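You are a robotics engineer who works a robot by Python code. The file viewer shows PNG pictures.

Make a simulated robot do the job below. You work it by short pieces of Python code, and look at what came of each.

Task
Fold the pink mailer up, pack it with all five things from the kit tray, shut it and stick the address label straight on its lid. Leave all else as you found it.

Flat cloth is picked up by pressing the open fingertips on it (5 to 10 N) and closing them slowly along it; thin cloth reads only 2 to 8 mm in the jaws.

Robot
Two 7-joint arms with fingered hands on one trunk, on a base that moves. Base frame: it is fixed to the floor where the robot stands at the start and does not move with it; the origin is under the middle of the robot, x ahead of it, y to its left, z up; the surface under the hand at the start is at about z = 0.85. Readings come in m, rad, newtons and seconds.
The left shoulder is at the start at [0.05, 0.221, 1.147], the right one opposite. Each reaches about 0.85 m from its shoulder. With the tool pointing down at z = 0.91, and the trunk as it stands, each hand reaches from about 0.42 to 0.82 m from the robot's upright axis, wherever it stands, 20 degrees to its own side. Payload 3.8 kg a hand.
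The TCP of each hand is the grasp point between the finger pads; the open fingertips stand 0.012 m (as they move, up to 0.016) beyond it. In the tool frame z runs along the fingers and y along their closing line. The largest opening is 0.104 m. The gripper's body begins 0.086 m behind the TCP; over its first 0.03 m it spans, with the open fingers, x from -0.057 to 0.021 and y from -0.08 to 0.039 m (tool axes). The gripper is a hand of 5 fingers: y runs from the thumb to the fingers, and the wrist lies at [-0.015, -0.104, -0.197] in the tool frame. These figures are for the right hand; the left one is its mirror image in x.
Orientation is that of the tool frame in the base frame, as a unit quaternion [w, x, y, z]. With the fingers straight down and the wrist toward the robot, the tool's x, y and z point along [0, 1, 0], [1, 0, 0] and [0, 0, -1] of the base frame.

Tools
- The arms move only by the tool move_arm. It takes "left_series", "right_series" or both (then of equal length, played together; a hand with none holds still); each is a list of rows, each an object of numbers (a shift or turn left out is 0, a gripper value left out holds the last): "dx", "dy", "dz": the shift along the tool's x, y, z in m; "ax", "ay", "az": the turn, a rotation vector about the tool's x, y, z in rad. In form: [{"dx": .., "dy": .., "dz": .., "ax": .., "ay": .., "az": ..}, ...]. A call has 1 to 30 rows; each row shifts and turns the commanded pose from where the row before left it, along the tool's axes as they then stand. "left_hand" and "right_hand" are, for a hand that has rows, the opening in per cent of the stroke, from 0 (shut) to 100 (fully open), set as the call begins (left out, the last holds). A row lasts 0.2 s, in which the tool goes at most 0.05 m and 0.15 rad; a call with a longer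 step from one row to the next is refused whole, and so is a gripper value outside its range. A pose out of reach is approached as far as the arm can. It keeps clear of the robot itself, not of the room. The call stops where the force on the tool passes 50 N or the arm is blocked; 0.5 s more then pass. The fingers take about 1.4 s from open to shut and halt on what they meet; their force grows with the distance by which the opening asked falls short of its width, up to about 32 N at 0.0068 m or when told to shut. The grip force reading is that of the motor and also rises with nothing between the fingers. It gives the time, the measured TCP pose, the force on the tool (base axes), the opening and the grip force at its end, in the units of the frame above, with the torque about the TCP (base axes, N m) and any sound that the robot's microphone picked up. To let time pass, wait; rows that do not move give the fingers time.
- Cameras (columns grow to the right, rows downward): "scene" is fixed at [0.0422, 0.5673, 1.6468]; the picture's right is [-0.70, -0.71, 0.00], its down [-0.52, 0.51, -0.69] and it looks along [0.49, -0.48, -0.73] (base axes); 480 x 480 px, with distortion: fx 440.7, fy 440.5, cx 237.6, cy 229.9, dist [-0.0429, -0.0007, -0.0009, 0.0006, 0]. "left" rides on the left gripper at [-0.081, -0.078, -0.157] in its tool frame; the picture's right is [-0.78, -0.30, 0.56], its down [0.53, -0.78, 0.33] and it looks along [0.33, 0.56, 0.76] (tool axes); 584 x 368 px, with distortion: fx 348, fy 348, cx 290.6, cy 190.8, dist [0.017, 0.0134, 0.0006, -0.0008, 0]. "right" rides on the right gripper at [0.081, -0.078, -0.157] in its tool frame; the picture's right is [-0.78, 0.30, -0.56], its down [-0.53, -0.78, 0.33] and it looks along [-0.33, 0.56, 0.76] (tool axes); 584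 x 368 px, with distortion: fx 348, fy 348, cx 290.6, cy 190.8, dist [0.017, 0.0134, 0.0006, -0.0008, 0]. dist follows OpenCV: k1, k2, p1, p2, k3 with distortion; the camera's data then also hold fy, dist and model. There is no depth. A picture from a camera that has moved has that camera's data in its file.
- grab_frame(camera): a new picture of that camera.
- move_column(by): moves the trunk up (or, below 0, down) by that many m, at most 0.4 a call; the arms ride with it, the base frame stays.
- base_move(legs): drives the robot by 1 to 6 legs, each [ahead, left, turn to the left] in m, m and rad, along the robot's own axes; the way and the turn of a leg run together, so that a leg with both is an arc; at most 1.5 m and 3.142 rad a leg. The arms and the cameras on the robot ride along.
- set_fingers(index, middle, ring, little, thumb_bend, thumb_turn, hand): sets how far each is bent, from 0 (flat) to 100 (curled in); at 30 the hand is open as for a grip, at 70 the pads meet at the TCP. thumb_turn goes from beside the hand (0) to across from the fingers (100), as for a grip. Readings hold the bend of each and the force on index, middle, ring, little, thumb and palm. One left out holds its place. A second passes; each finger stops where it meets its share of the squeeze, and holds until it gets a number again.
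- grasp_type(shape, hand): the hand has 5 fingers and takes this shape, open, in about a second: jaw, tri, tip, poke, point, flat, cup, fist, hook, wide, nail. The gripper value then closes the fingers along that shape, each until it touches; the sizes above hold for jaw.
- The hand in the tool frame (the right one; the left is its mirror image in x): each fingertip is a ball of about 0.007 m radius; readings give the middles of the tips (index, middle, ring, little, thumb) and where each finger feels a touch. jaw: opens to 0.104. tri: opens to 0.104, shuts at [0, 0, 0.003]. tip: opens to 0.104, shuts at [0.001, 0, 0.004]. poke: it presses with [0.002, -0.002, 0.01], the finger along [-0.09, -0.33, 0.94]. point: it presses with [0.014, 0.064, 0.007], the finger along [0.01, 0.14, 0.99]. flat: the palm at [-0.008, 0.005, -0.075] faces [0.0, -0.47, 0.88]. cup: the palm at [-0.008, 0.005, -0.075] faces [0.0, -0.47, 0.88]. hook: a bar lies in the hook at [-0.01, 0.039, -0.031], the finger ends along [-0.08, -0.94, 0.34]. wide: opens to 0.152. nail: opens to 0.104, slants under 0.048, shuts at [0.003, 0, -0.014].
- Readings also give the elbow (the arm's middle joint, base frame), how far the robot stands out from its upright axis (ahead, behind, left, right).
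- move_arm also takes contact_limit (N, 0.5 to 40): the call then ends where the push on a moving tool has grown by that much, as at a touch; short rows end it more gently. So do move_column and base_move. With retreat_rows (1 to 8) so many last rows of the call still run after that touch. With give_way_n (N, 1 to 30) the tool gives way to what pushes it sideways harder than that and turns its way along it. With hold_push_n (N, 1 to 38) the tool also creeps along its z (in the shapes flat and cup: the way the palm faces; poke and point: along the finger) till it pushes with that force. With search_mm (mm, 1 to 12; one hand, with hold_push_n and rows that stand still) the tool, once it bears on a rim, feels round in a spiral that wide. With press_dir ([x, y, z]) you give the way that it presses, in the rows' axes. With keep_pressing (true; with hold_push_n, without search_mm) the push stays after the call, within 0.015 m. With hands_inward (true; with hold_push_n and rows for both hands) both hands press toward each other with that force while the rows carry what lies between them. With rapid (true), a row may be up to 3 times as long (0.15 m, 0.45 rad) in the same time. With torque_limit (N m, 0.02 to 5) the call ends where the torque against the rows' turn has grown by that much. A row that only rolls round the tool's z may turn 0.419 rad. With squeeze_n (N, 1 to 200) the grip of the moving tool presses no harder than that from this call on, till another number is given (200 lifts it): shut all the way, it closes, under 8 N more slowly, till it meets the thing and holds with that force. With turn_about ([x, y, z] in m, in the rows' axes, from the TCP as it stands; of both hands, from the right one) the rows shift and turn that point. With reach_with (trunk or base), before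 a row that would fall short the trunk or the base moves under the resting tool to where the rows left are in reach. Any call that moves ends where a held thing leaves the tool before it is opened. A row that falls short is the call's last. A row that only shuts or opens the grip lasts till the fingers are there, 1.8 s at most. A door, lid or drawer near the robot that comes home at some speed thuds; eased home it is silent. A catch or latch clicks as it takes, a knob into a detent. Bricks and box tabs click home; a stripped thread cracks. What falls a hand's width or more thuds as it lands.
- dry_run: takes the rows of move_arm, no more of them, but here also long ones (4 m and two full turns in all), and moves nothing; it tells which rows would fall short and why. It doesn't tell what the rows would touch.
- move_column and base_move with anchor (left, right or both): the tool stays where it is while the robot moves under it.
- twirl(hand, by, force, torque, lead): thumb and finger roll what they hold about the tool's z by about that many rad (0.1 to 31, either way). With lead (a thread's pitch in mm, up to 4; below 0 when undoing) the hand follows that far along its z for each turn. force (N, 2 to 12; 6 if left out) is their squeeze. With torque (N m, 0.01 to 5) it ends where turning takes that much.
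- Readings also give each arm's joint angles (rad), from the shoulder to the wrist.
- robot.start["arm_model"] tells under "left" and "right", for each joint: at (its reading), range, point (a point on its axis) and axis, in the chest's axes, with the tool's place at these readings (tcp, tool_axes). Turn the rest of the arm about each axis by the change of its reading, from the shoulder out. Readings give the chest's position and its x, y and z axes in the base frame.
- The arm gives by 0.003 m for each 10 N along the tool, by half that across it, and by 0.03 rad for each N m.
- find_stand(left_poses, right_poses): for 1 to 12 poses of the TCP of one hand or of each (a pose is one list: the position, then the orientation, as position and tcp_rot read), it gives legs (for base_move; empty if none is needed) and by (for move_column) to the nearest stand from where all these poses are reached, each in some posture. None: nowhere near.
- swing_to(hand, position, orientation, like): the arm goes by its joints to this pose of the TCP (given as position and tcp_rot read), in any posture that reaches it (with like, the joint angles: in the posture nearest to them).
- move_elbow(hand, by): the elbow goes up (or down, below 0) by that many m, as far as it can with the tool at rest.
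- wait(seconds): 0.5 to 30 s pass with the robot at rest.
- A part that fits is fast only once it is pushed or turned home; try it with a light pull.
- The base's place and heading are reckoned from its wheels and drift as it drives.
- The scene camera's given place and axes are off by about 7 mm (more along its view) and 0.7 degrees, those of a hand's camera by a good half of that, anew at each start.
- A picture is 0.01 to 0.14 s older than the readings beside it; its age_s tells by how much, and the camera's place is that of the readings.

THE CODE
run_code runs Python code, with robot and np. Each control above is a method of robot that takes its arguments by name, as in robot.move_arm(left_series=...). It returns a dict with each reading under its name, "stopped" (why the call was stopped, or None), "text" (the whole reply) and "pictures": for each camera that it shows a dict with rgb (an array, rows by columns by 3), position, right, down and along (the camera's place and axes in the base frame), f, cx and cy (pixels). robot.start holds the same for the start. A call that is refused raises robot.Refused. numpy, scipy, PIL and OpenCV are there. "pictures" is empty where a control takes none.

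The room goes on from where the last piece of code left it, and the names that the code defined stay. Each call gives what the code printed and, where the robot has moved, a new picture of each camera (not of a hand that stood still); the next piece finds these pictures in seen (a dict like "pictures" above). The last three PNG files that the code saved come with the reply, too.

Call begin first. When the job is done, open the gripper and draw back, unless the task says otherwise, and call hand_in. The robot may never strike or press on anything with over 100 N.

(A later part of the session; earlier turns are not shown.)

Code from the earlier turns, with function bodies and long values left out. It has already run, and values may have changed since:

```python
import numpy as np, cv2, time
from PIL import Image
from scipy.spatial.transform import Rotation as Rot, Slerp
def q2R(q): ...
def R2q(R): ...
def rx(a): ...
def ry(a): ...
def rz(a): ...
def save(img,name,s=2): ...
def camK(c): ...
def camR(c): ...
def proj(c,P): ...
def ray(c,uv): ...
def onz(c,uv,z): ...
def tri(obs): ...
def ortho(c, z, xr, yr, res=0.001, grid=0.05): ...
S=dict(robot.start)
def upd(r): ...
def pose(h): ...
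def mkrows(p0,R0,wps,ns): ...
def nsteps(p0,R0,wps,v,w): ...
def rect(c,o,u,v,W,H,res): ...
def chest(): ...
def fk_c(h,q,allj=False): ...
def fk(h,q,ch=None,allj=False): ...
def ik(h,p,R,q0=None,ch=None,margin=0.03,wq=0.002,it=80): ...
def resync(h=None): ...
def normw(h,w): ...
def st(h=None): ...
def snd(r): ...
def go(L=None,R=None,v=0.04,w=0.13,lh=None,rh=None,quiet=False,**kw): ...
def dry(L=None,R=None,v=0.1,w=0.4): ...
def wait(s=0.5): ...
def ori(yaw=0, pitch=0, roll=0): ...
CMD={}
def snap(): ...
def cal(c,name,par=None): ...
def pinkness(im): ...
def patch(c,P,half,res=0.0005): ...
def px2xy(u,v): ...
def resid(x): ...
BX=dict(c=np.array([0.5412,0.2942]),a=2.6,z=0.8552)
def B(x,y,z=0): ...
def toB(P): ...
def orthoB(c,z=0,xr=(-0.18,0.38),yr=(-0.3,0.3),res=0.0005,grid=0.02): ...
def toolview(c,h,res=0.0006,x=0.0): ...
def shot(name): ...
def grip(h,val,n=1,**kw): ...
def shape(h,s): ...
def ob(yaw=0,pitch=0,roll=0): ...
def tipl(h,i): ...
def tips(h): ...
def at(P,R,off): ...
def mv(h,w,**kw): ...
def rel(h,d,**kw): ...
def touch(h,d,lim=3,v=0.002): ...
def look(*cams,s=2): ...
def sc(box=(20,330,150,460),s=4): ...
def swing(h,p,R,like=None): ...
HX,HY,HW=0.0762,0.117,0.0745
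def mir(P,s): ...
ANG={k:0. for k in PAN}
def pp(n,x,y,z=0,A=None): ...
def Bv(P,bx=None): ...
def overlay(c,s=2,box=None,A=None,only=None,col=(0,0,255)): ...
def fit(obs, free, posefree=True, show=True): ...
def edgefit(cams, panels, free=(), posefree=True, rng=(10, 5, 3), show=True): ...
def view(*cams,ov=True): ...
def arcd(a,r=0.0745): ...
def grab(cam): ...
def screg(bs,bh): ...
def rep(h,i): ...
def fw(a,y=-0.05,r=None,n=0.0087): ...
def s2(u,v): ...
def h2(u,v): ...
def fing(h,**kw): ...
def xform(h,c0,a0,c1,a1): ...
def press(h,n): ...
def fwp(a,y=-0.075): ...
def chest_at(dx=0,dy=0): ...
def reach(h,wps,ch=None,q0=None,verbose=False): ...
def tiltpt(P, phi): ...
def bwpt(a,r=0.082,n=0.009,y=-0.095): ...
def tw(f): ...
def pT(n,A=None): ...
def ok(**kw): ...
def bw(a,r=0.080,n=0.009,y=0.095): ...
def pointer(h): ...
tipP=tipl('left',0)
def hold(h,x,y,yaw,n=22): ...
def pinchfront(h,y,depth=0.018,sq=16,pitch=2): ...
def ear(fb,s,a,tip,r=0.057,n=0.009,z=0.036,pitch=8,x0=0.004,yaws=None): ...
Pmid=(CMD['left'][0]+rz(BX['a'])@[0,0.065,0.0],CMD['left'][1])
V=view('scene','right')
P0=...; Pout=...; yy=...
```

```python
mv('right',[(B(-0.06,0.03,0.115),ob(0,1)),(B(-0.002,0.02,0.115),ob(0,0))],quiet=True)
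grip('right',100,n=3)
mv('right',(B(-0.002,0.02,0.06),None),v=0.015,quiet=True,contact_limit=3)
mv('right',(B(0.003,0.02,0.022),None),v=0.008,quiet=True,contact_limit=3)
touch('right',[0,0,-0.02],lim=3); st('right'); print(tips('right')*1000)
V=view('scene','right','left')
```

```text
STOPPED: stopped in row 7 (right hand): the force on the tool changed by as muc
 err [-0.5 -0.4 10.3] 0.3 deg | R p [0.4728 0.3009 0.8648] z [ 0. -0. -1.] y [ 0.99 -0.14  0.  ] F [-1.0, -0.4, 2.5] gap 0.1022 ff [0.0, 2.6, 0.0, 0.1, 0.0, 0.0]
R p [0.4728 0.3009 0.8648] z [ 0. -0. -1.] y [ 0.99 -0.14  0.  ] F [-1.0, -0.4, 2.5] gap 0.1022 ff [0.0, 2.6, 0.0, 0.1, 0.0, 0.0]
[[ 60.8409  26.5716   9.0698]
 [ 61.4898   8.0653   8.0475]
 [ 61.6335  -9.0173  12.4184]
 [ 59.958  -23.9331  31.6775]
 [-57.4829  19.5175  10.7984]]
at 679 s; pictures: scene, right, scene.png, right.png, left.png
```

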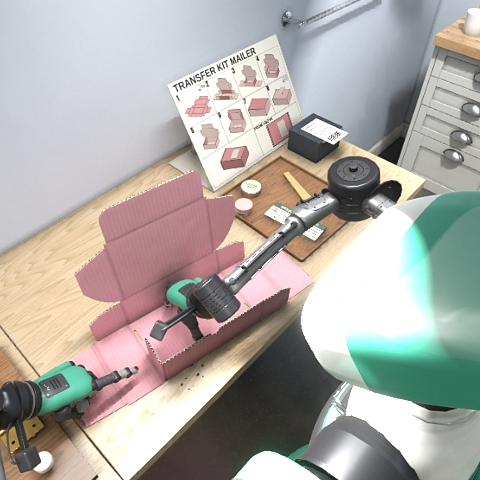

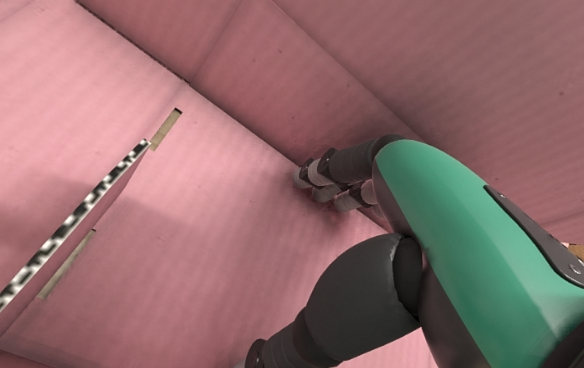

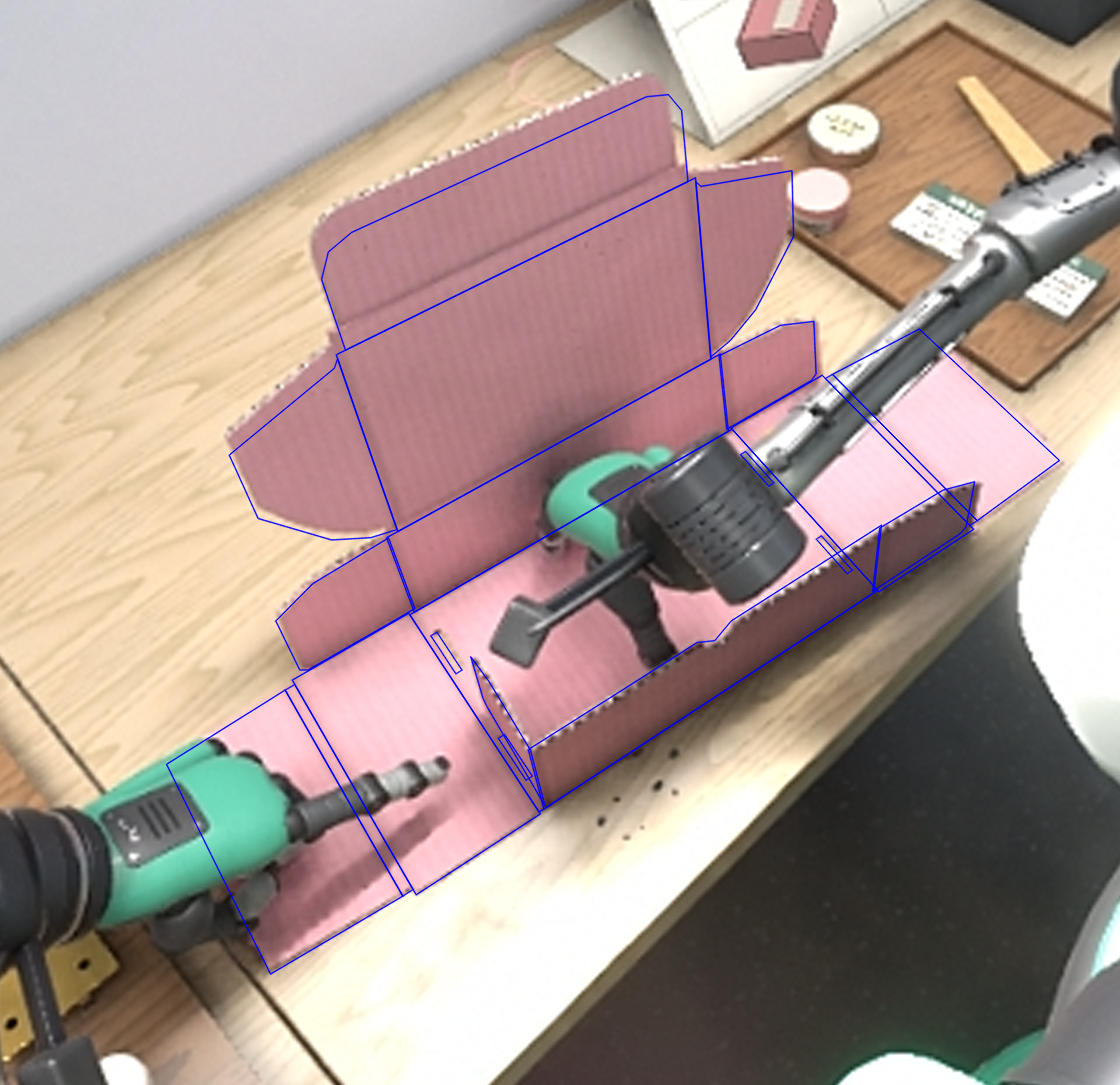

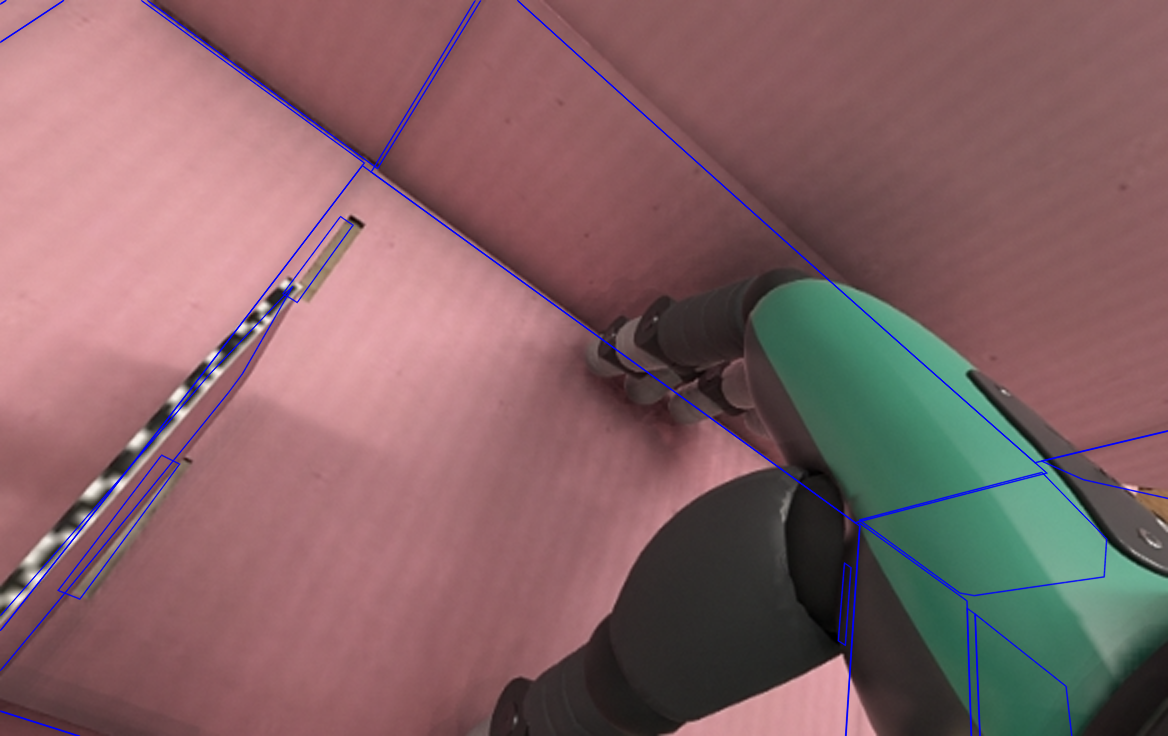

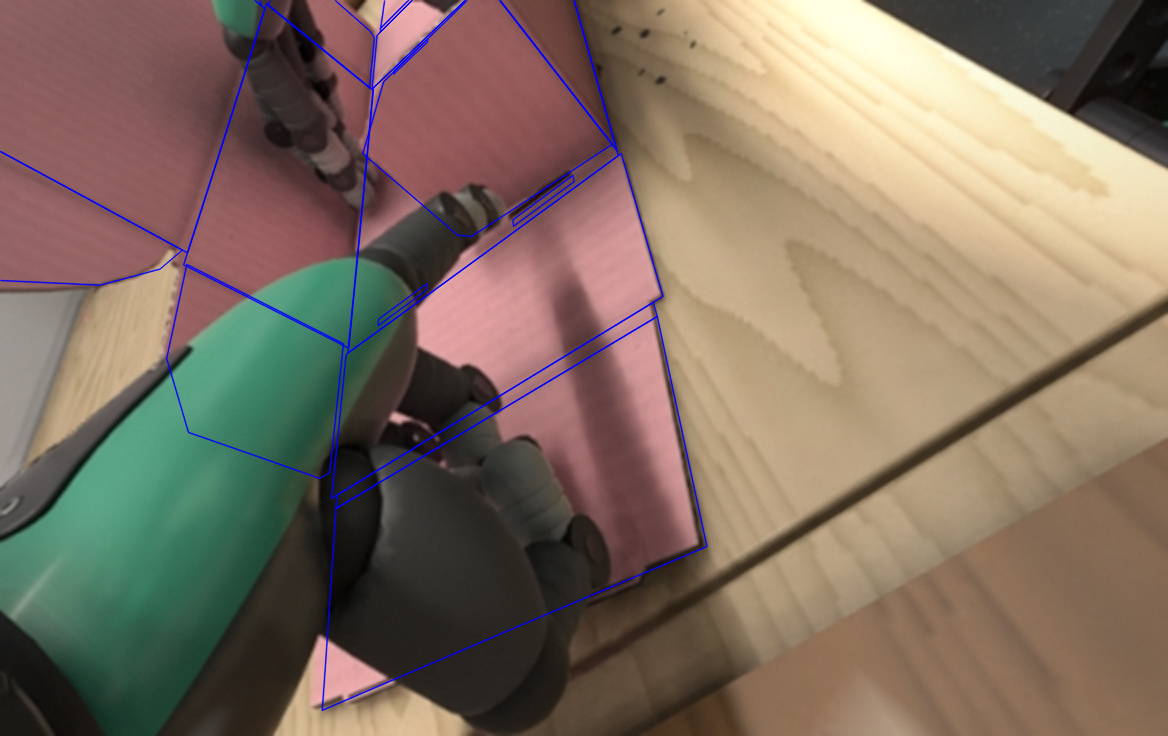

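```python
def rotabout(h,Pb,axis_b,deg,**kw):
    p,R=CMD[h]; P=B(*Pb); Q=Rot.from_rotvec(np.radians(deg)*(rz(BX['a'])@np.array(axis_b,float))).as_matrix()
    return mv(h,(P+Q@(p-P),Q@R),**kw)
rel('right',[0,0,-0.003],v=0.002)
rotabout('right',(0.061,0.01,0.008),(0,1,0),3,w=0.02)
press('right',16)
yy=[82,82,76]
P0=ear(1,1,-8,tipP,x0=0.008,r=0.061,yaws=yy)
Pout=(P0[0]+rz(BX['a'])@[0,0.028,0.0],P0[1])
Pmid=(CMD['left'][0]+rz(BX['a'])@[0,0.05,0.0],CMD['left'][1])
ok(L=[Pmid,Pout,P0])
go(L=[Pmid,Pout],v=0.025,quiet=True); rep('left',0)
ANG['back']=81
V=view('scene','left','right')
```

```text
err [-0.2 -0.5  2.1] 0.3 deg | R p [0.4726 0.3004 0.8639] z [ 0.01 -0.   -1.  ] y [ 0.99 -0.14  0.01] F [-1.6, -0.5, 6.0] gap 0.1013 ff [0.0, 5.8, 0.0, 0.0, 0.1, 0.1]
Traceback (most recent call last):
  File "code89", line 5, in <module>
    rotabout('right',(0.061,0.01,0.008),(0,1,0),3,w=0.02)
    ~~~~~~~~^^^^^^^^^^^^^^^^^^^^^^^^^^^^^^^^^^^^^^^^^^^^^
  File "code89", line 3, in rotabout
    return mv(h,(P+Q@(p-P),Q@R),**kw)
TypeError: mv() got multiple values for argument 'w'
at 679 s; pictures: scene
```

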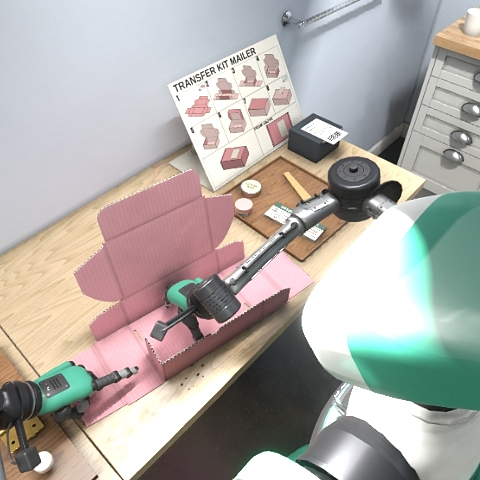

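```python
def mv(h,wp,**kw): return go(**{('L' if h=='left' else 'R'):wp},**kw)
rotabout('right',(0.061,0.01,0.008),(0,1,0),2,w=0.02)
press('right',16)
yy=[82,82,76]
P0=ear(1,1,-8,tipP,x0=0.008,r=0.061,yaws=yy)
Pout=(P0[0]+rz(BX['a'])@[0,0.028,0.0],P0[1])
Pmid=(CMD['left'][0]+rz(BX['a'])@[0,0.05,0.0],CMD['left'][1])
ok(L=[Pmid,Pout,P0])
go(L=[Pmid,Pout],v=0.025,quiet=True); rep('left',0)
ANG['back']=81
V=view('scene','left','right')
```

```text
err [-0.8 -1.1  2.2] 0.8 deg | R p [0.4721 0.2998 0.866 ] z [-0.02  0.   -1.  ] y [ 0.99 -0.14 -0.02] F [-1.2, 0.0, 6.4] gap 0.1021 ff [0.1, 6.6, 0.0, 0.1, 0.1, 0.1]
R p [0.4731 0.3021 0.8645] z [ 0.  0. -1.] y [ 0.99 -0.14  0.  ] F [-0.7, 0.2, 14.7] gap 0.1021 ff [0.1, 15.3, 0.1, 0.0, 0.0, 0.0]
L ball [102.7 198.6  36.1] touch None F [-0.1 -0.2 -0.1] [0.1, 0.0, 0.1, 0.1, 0.0, 0.0]
at 685 s; pictures: scene, left, scene.png, left.png, right.png
```

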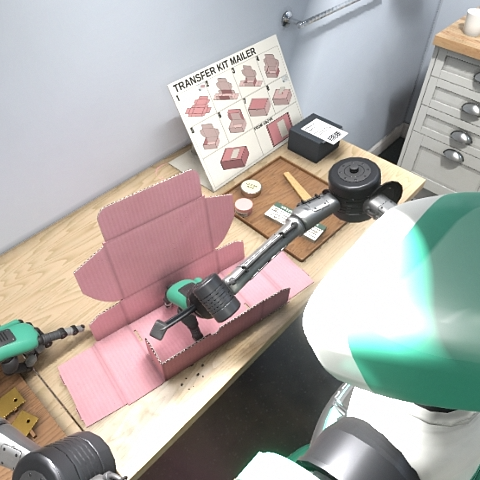

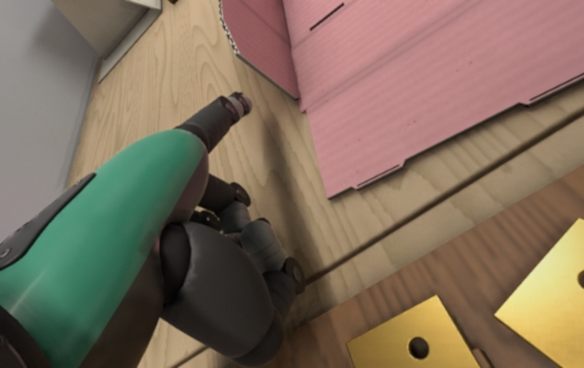

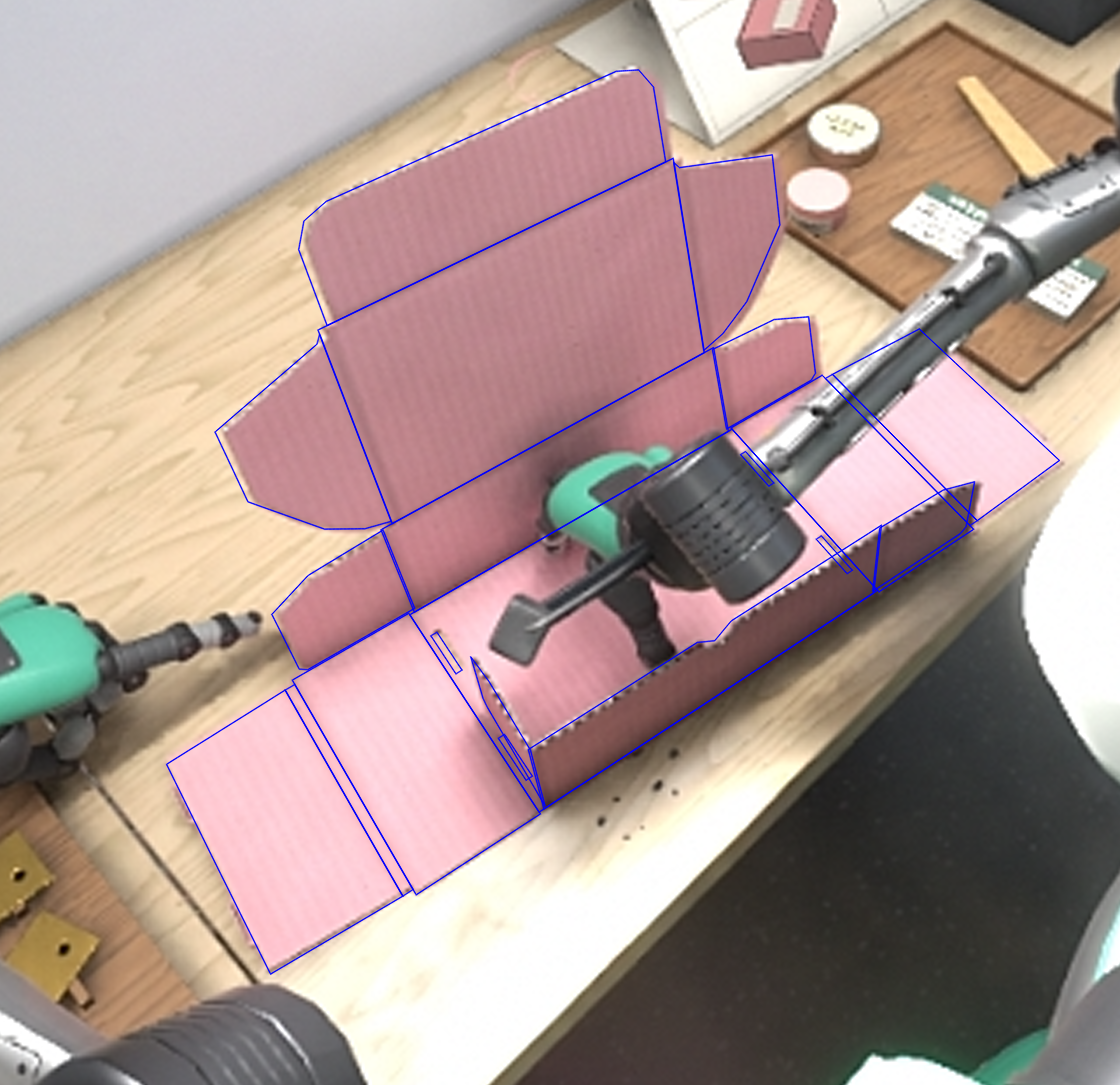

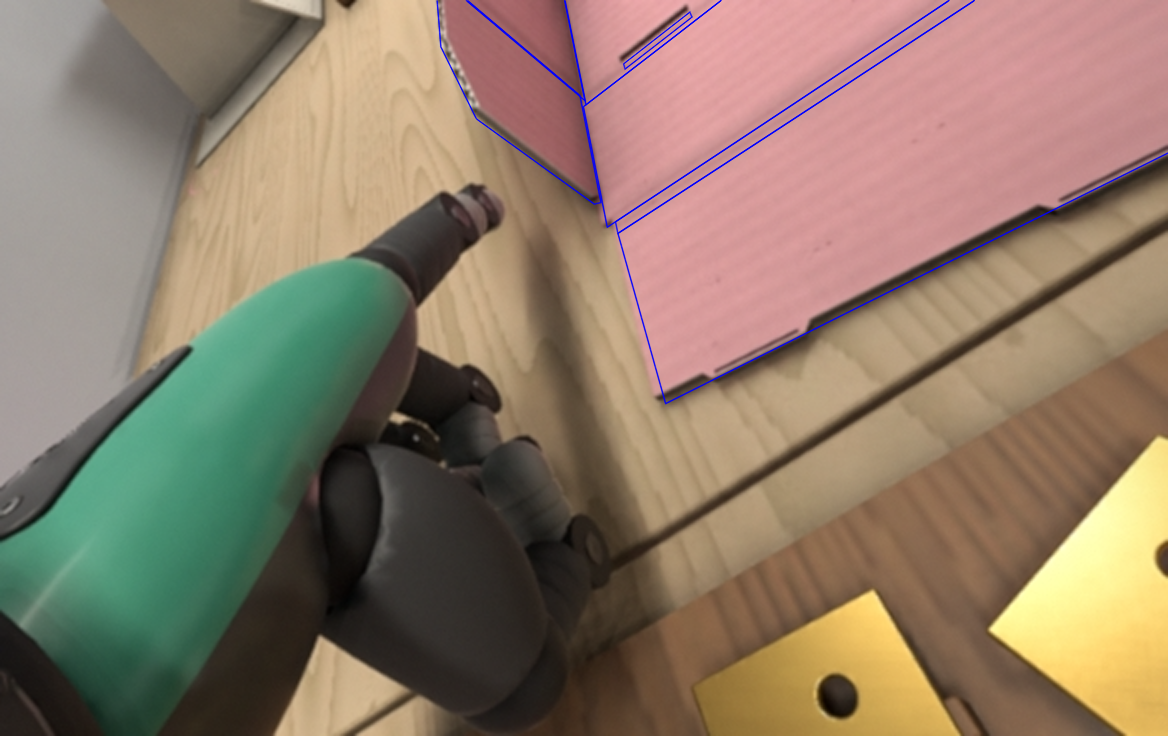

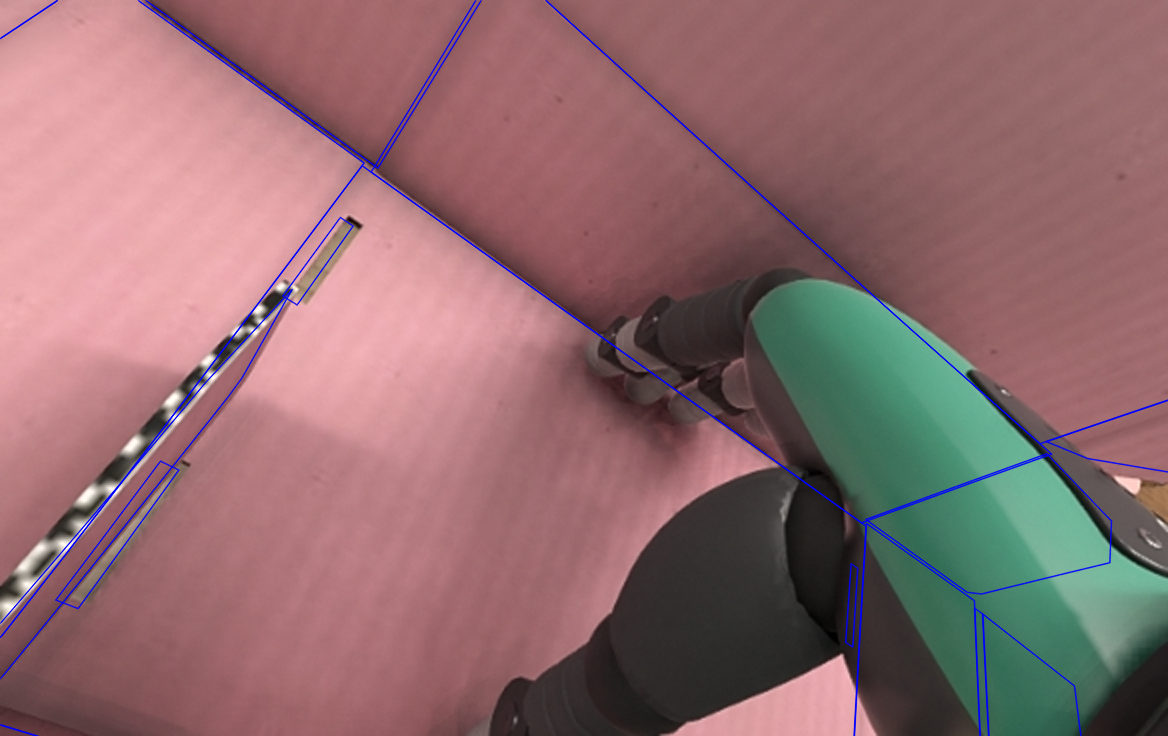

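```python
go(L=P0,v=0.01,quiet=True,contact_limit=4)
E=lambda b: ear(1,1,b,tipP,x0=0.0055,r=np.interp(b,[0,30],[0.061,0.057]),yaws=yy)
prev=-8
for a in (10,30,55,80):
    r=go(L=[E(b) for b in np.linspace(prev,a,4)[1:]],v=0.008,quiet=True,contact_limit=4); prev=a
    wait(0.5); print(a,end=' '); rep('left',0)
    if r['stopped']: break
ANG['ebL']=prev+5
V=view('scene','left','right')
```

```text
10 L ball [ 81.3 173.7  32.8] touch [ 73.1 182.7  44.9] F [0.4 0.1 0. ] [0.3, 0.0, 0.0, 0.0, 0.1, 0.0]
30 L ball [ 61.7 159.4  45.8] touch [ 57.1 151.2  47.6] F [ 1.2  0.6 -0.5] [1.3, 0.0, 0.0, 0.0, 0.0, 0.0]
55 L ball [ 31.9 148.5  45.4] touch [ 28.2 141.4  48.8] F [ 0.8  0.3 -0.3] [0.9, 0.0, 0.0, 0.0, 0.1, 0.1]
80 L ball [ 18.  125.2  44.3] touch [ 14.3 117.8  46.8] F [0.5 0.6 0.4] [0.6, 0.1, 0.0, 0.1, 0.1, 0.0]
at 695 s; pictures: scene, left, scene.png, left.png, right.png
```

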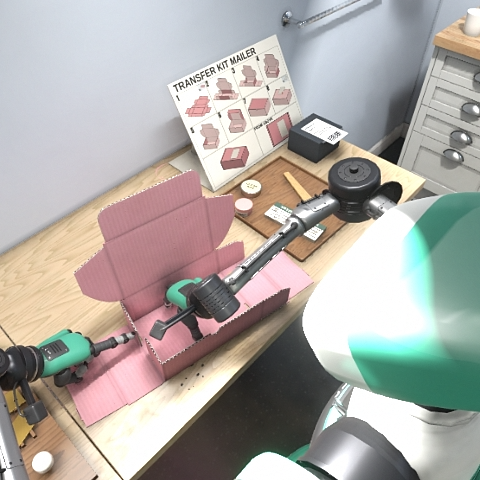

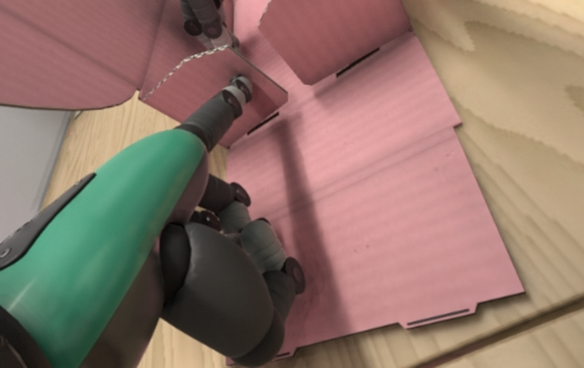

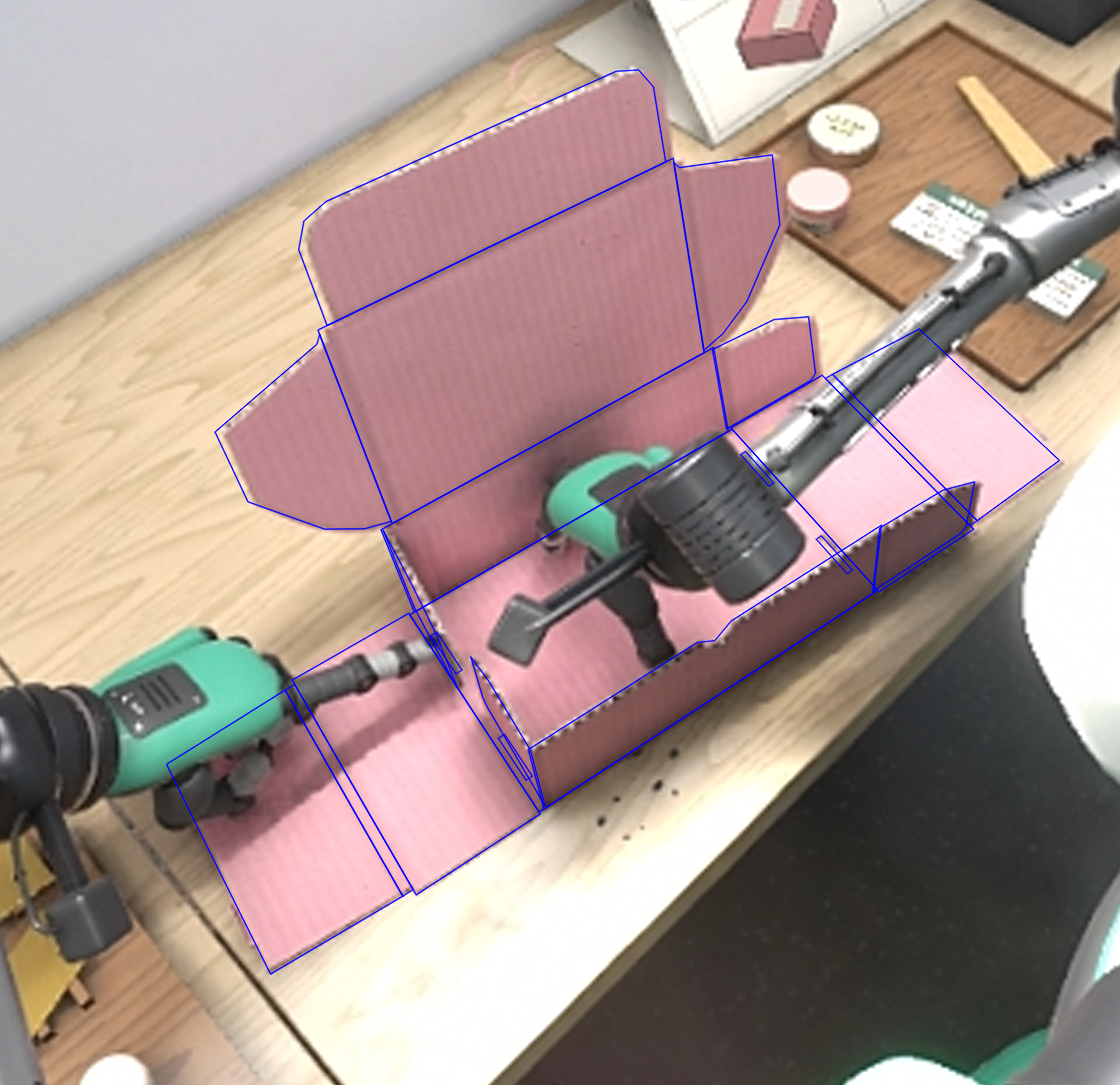

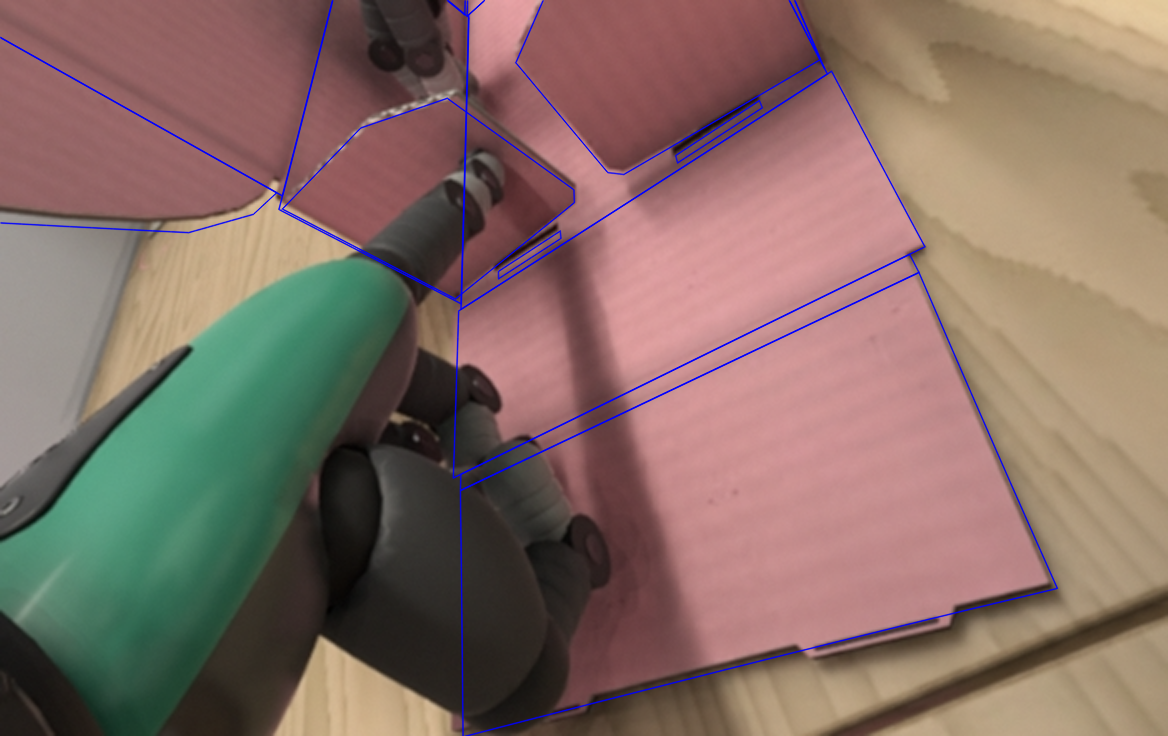

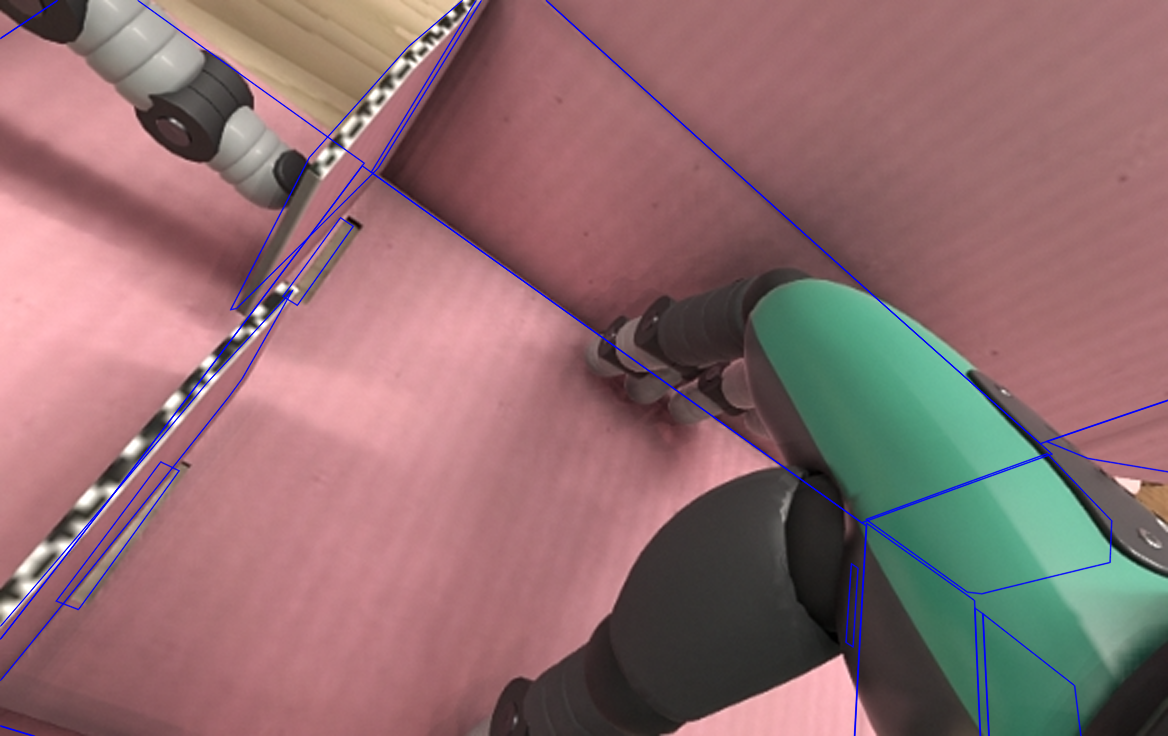

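```python
for a in (100,113,121):
    r=go(L=[E(b) for b in np.linspace(prev,a,4)[1:]],v=0.008,quiet=True,contact_limit=4); prev=a
    wait(0.5); print(a,end=' '); rep('left',0)
    if r['stopped']: break
ANG['ebL']=prev+5
c1=grab('right'); Image.fromarray(overlay(c1,2)).save('max.png')
go(L=[E(b) for b in (105,90,75)],v=0.015,quiet=True)
rel('left',[0,0.03,0],quiet=True)
ANG['ebL']=89
V=view('scene','right')
```

```text
100 L ball [ 35.5 114.1  34.7] touch [ 32.6 105.3  36. ] F [-0.3  0.6 -0.1] [0.7, 0.0, 0.1, 0.0, 0.0, 0.1]
113 L ball [15.4 95.4 42.1] touch [19.8 87.9 45. ] F [ 0.1  0.6 -0.3] [0.6, 0.1, 0.0, 0.1, 0.1, 0.1]
121 L ball [37.6 90.2 42.6] touch [43.9 84.3 45. ] F [-0.8  0.7 -0.4] [0.9, 0.0, 0.0, 0.0, 0.0, 0.0]
at 703 s; pictures: scene, left, max.png, scene.png, right.png
```

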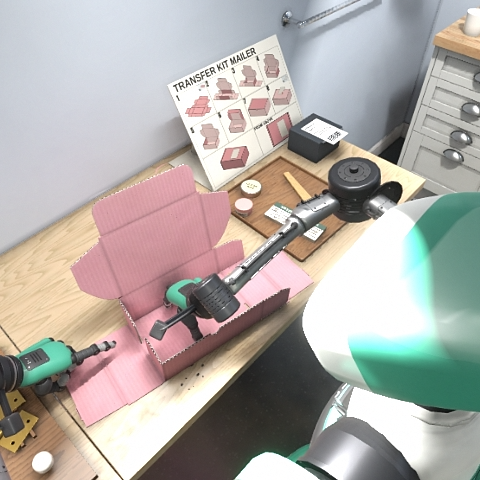

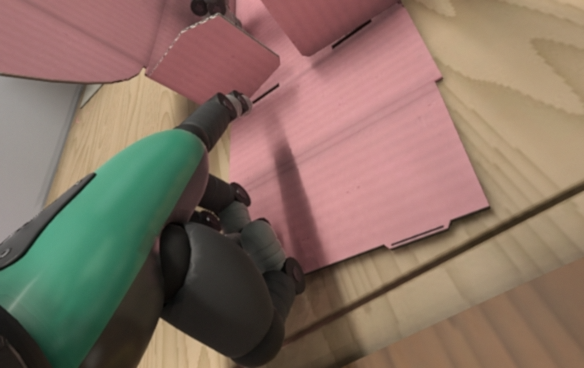

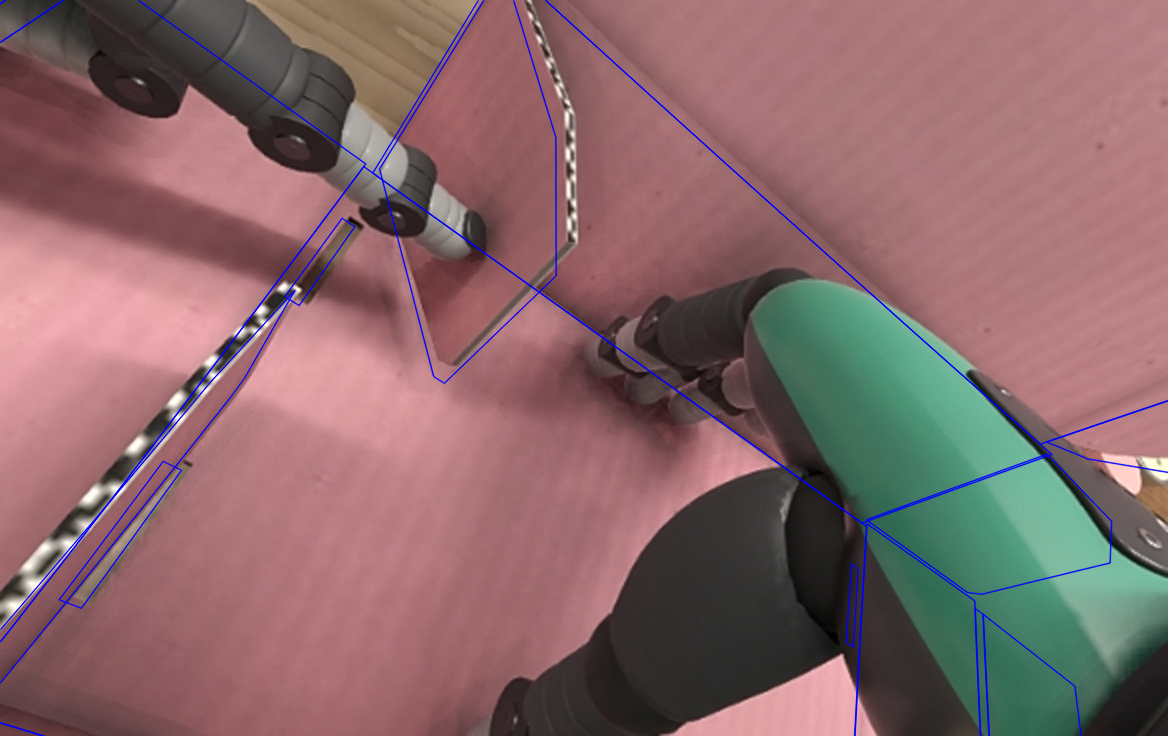

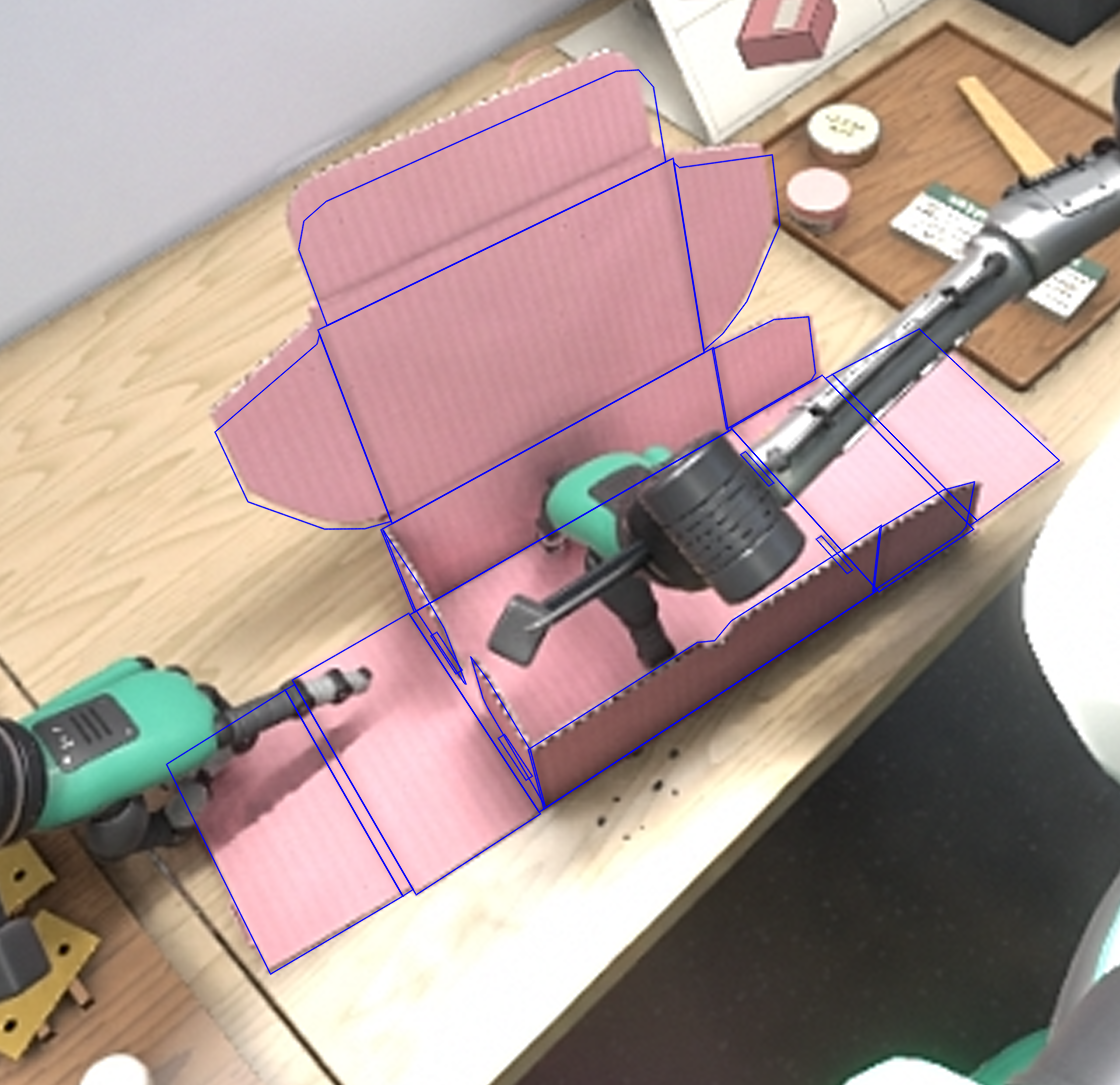

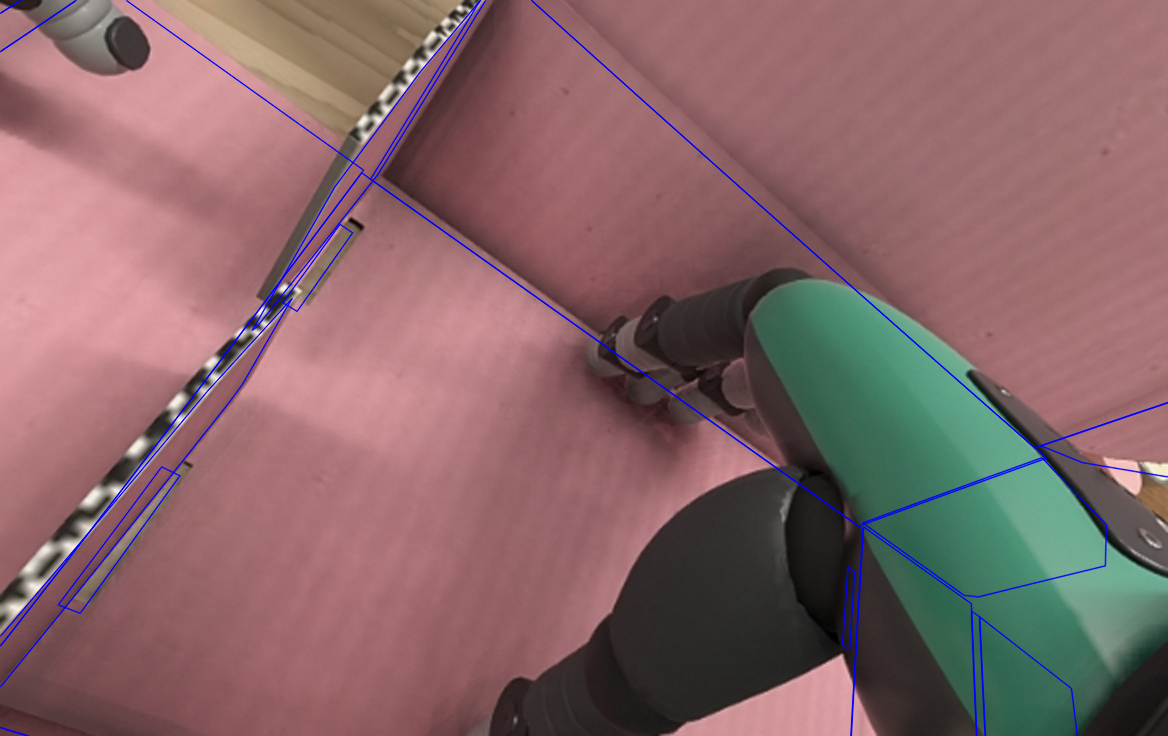

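```python
rel('right',[-0.003,0,0.022],v=0.008,quiet=True); resync('right')
mv('right',[(B(-0.002,0.02,0.05),ob(0,0)),(B(-0.004,0.02,0.12),None)],v=0.02,quiet=True)
rel('left',[0,0.0,0.08],quiet=True)
print(S['right_joint angles'],S['left_joint angles'])
tipPR=tipP*np.array([-1,1,1])
Rw=ear(1,-1,20,tipPR,yaws=[82,82,76],z=0.13); Rw=(Rw[0]+rz(BX['a'])@[-0.06,-0.04,0],Rw[1])
mid=(B(-0.03,-0.15,0.13),ob(35,5))
ok(R=[mid,Rw]); go(R=[mid,Rw],quiet=True)
pointer('right'); print(tipPR)
shape('left','jaw')
V=view('scene','right')
```

```text
err [ 0.3 -2.4 -8.5] 2.3 deg | R p [0.4704 0.3001 0.878 ] z [-0.04  0.   -1.  ] y [ 0.99 -0.14 -0.04] F [-0.4, -0.7, 0.0] gap 0.1017 ff [0.1, 0.0, 0.1, 0.0, 0.0, 0.1]
[1.765, 0.419, -1.532, 1.986, 0.993, -1.698, 1.689] [1.031, 0.778, -0.548, 1.351, 1.738, -1.648, -1.189]
[[0.0093, 0.0713, -0.0027], [-0.0092, -0.0037, -0.0468], [-0.0245, -0.0072, -0.0546], [-0.0362, -0.0085, -0.0602], [0.0058, -0.0033, -0.0416]] [20.0, 93.0, 95.0, 96.0, 100.0, 100.0]
[ 0.0121  0.096  -0.0244]
at 721 s; pictures: scene, right, left, scene.png, right.png
```

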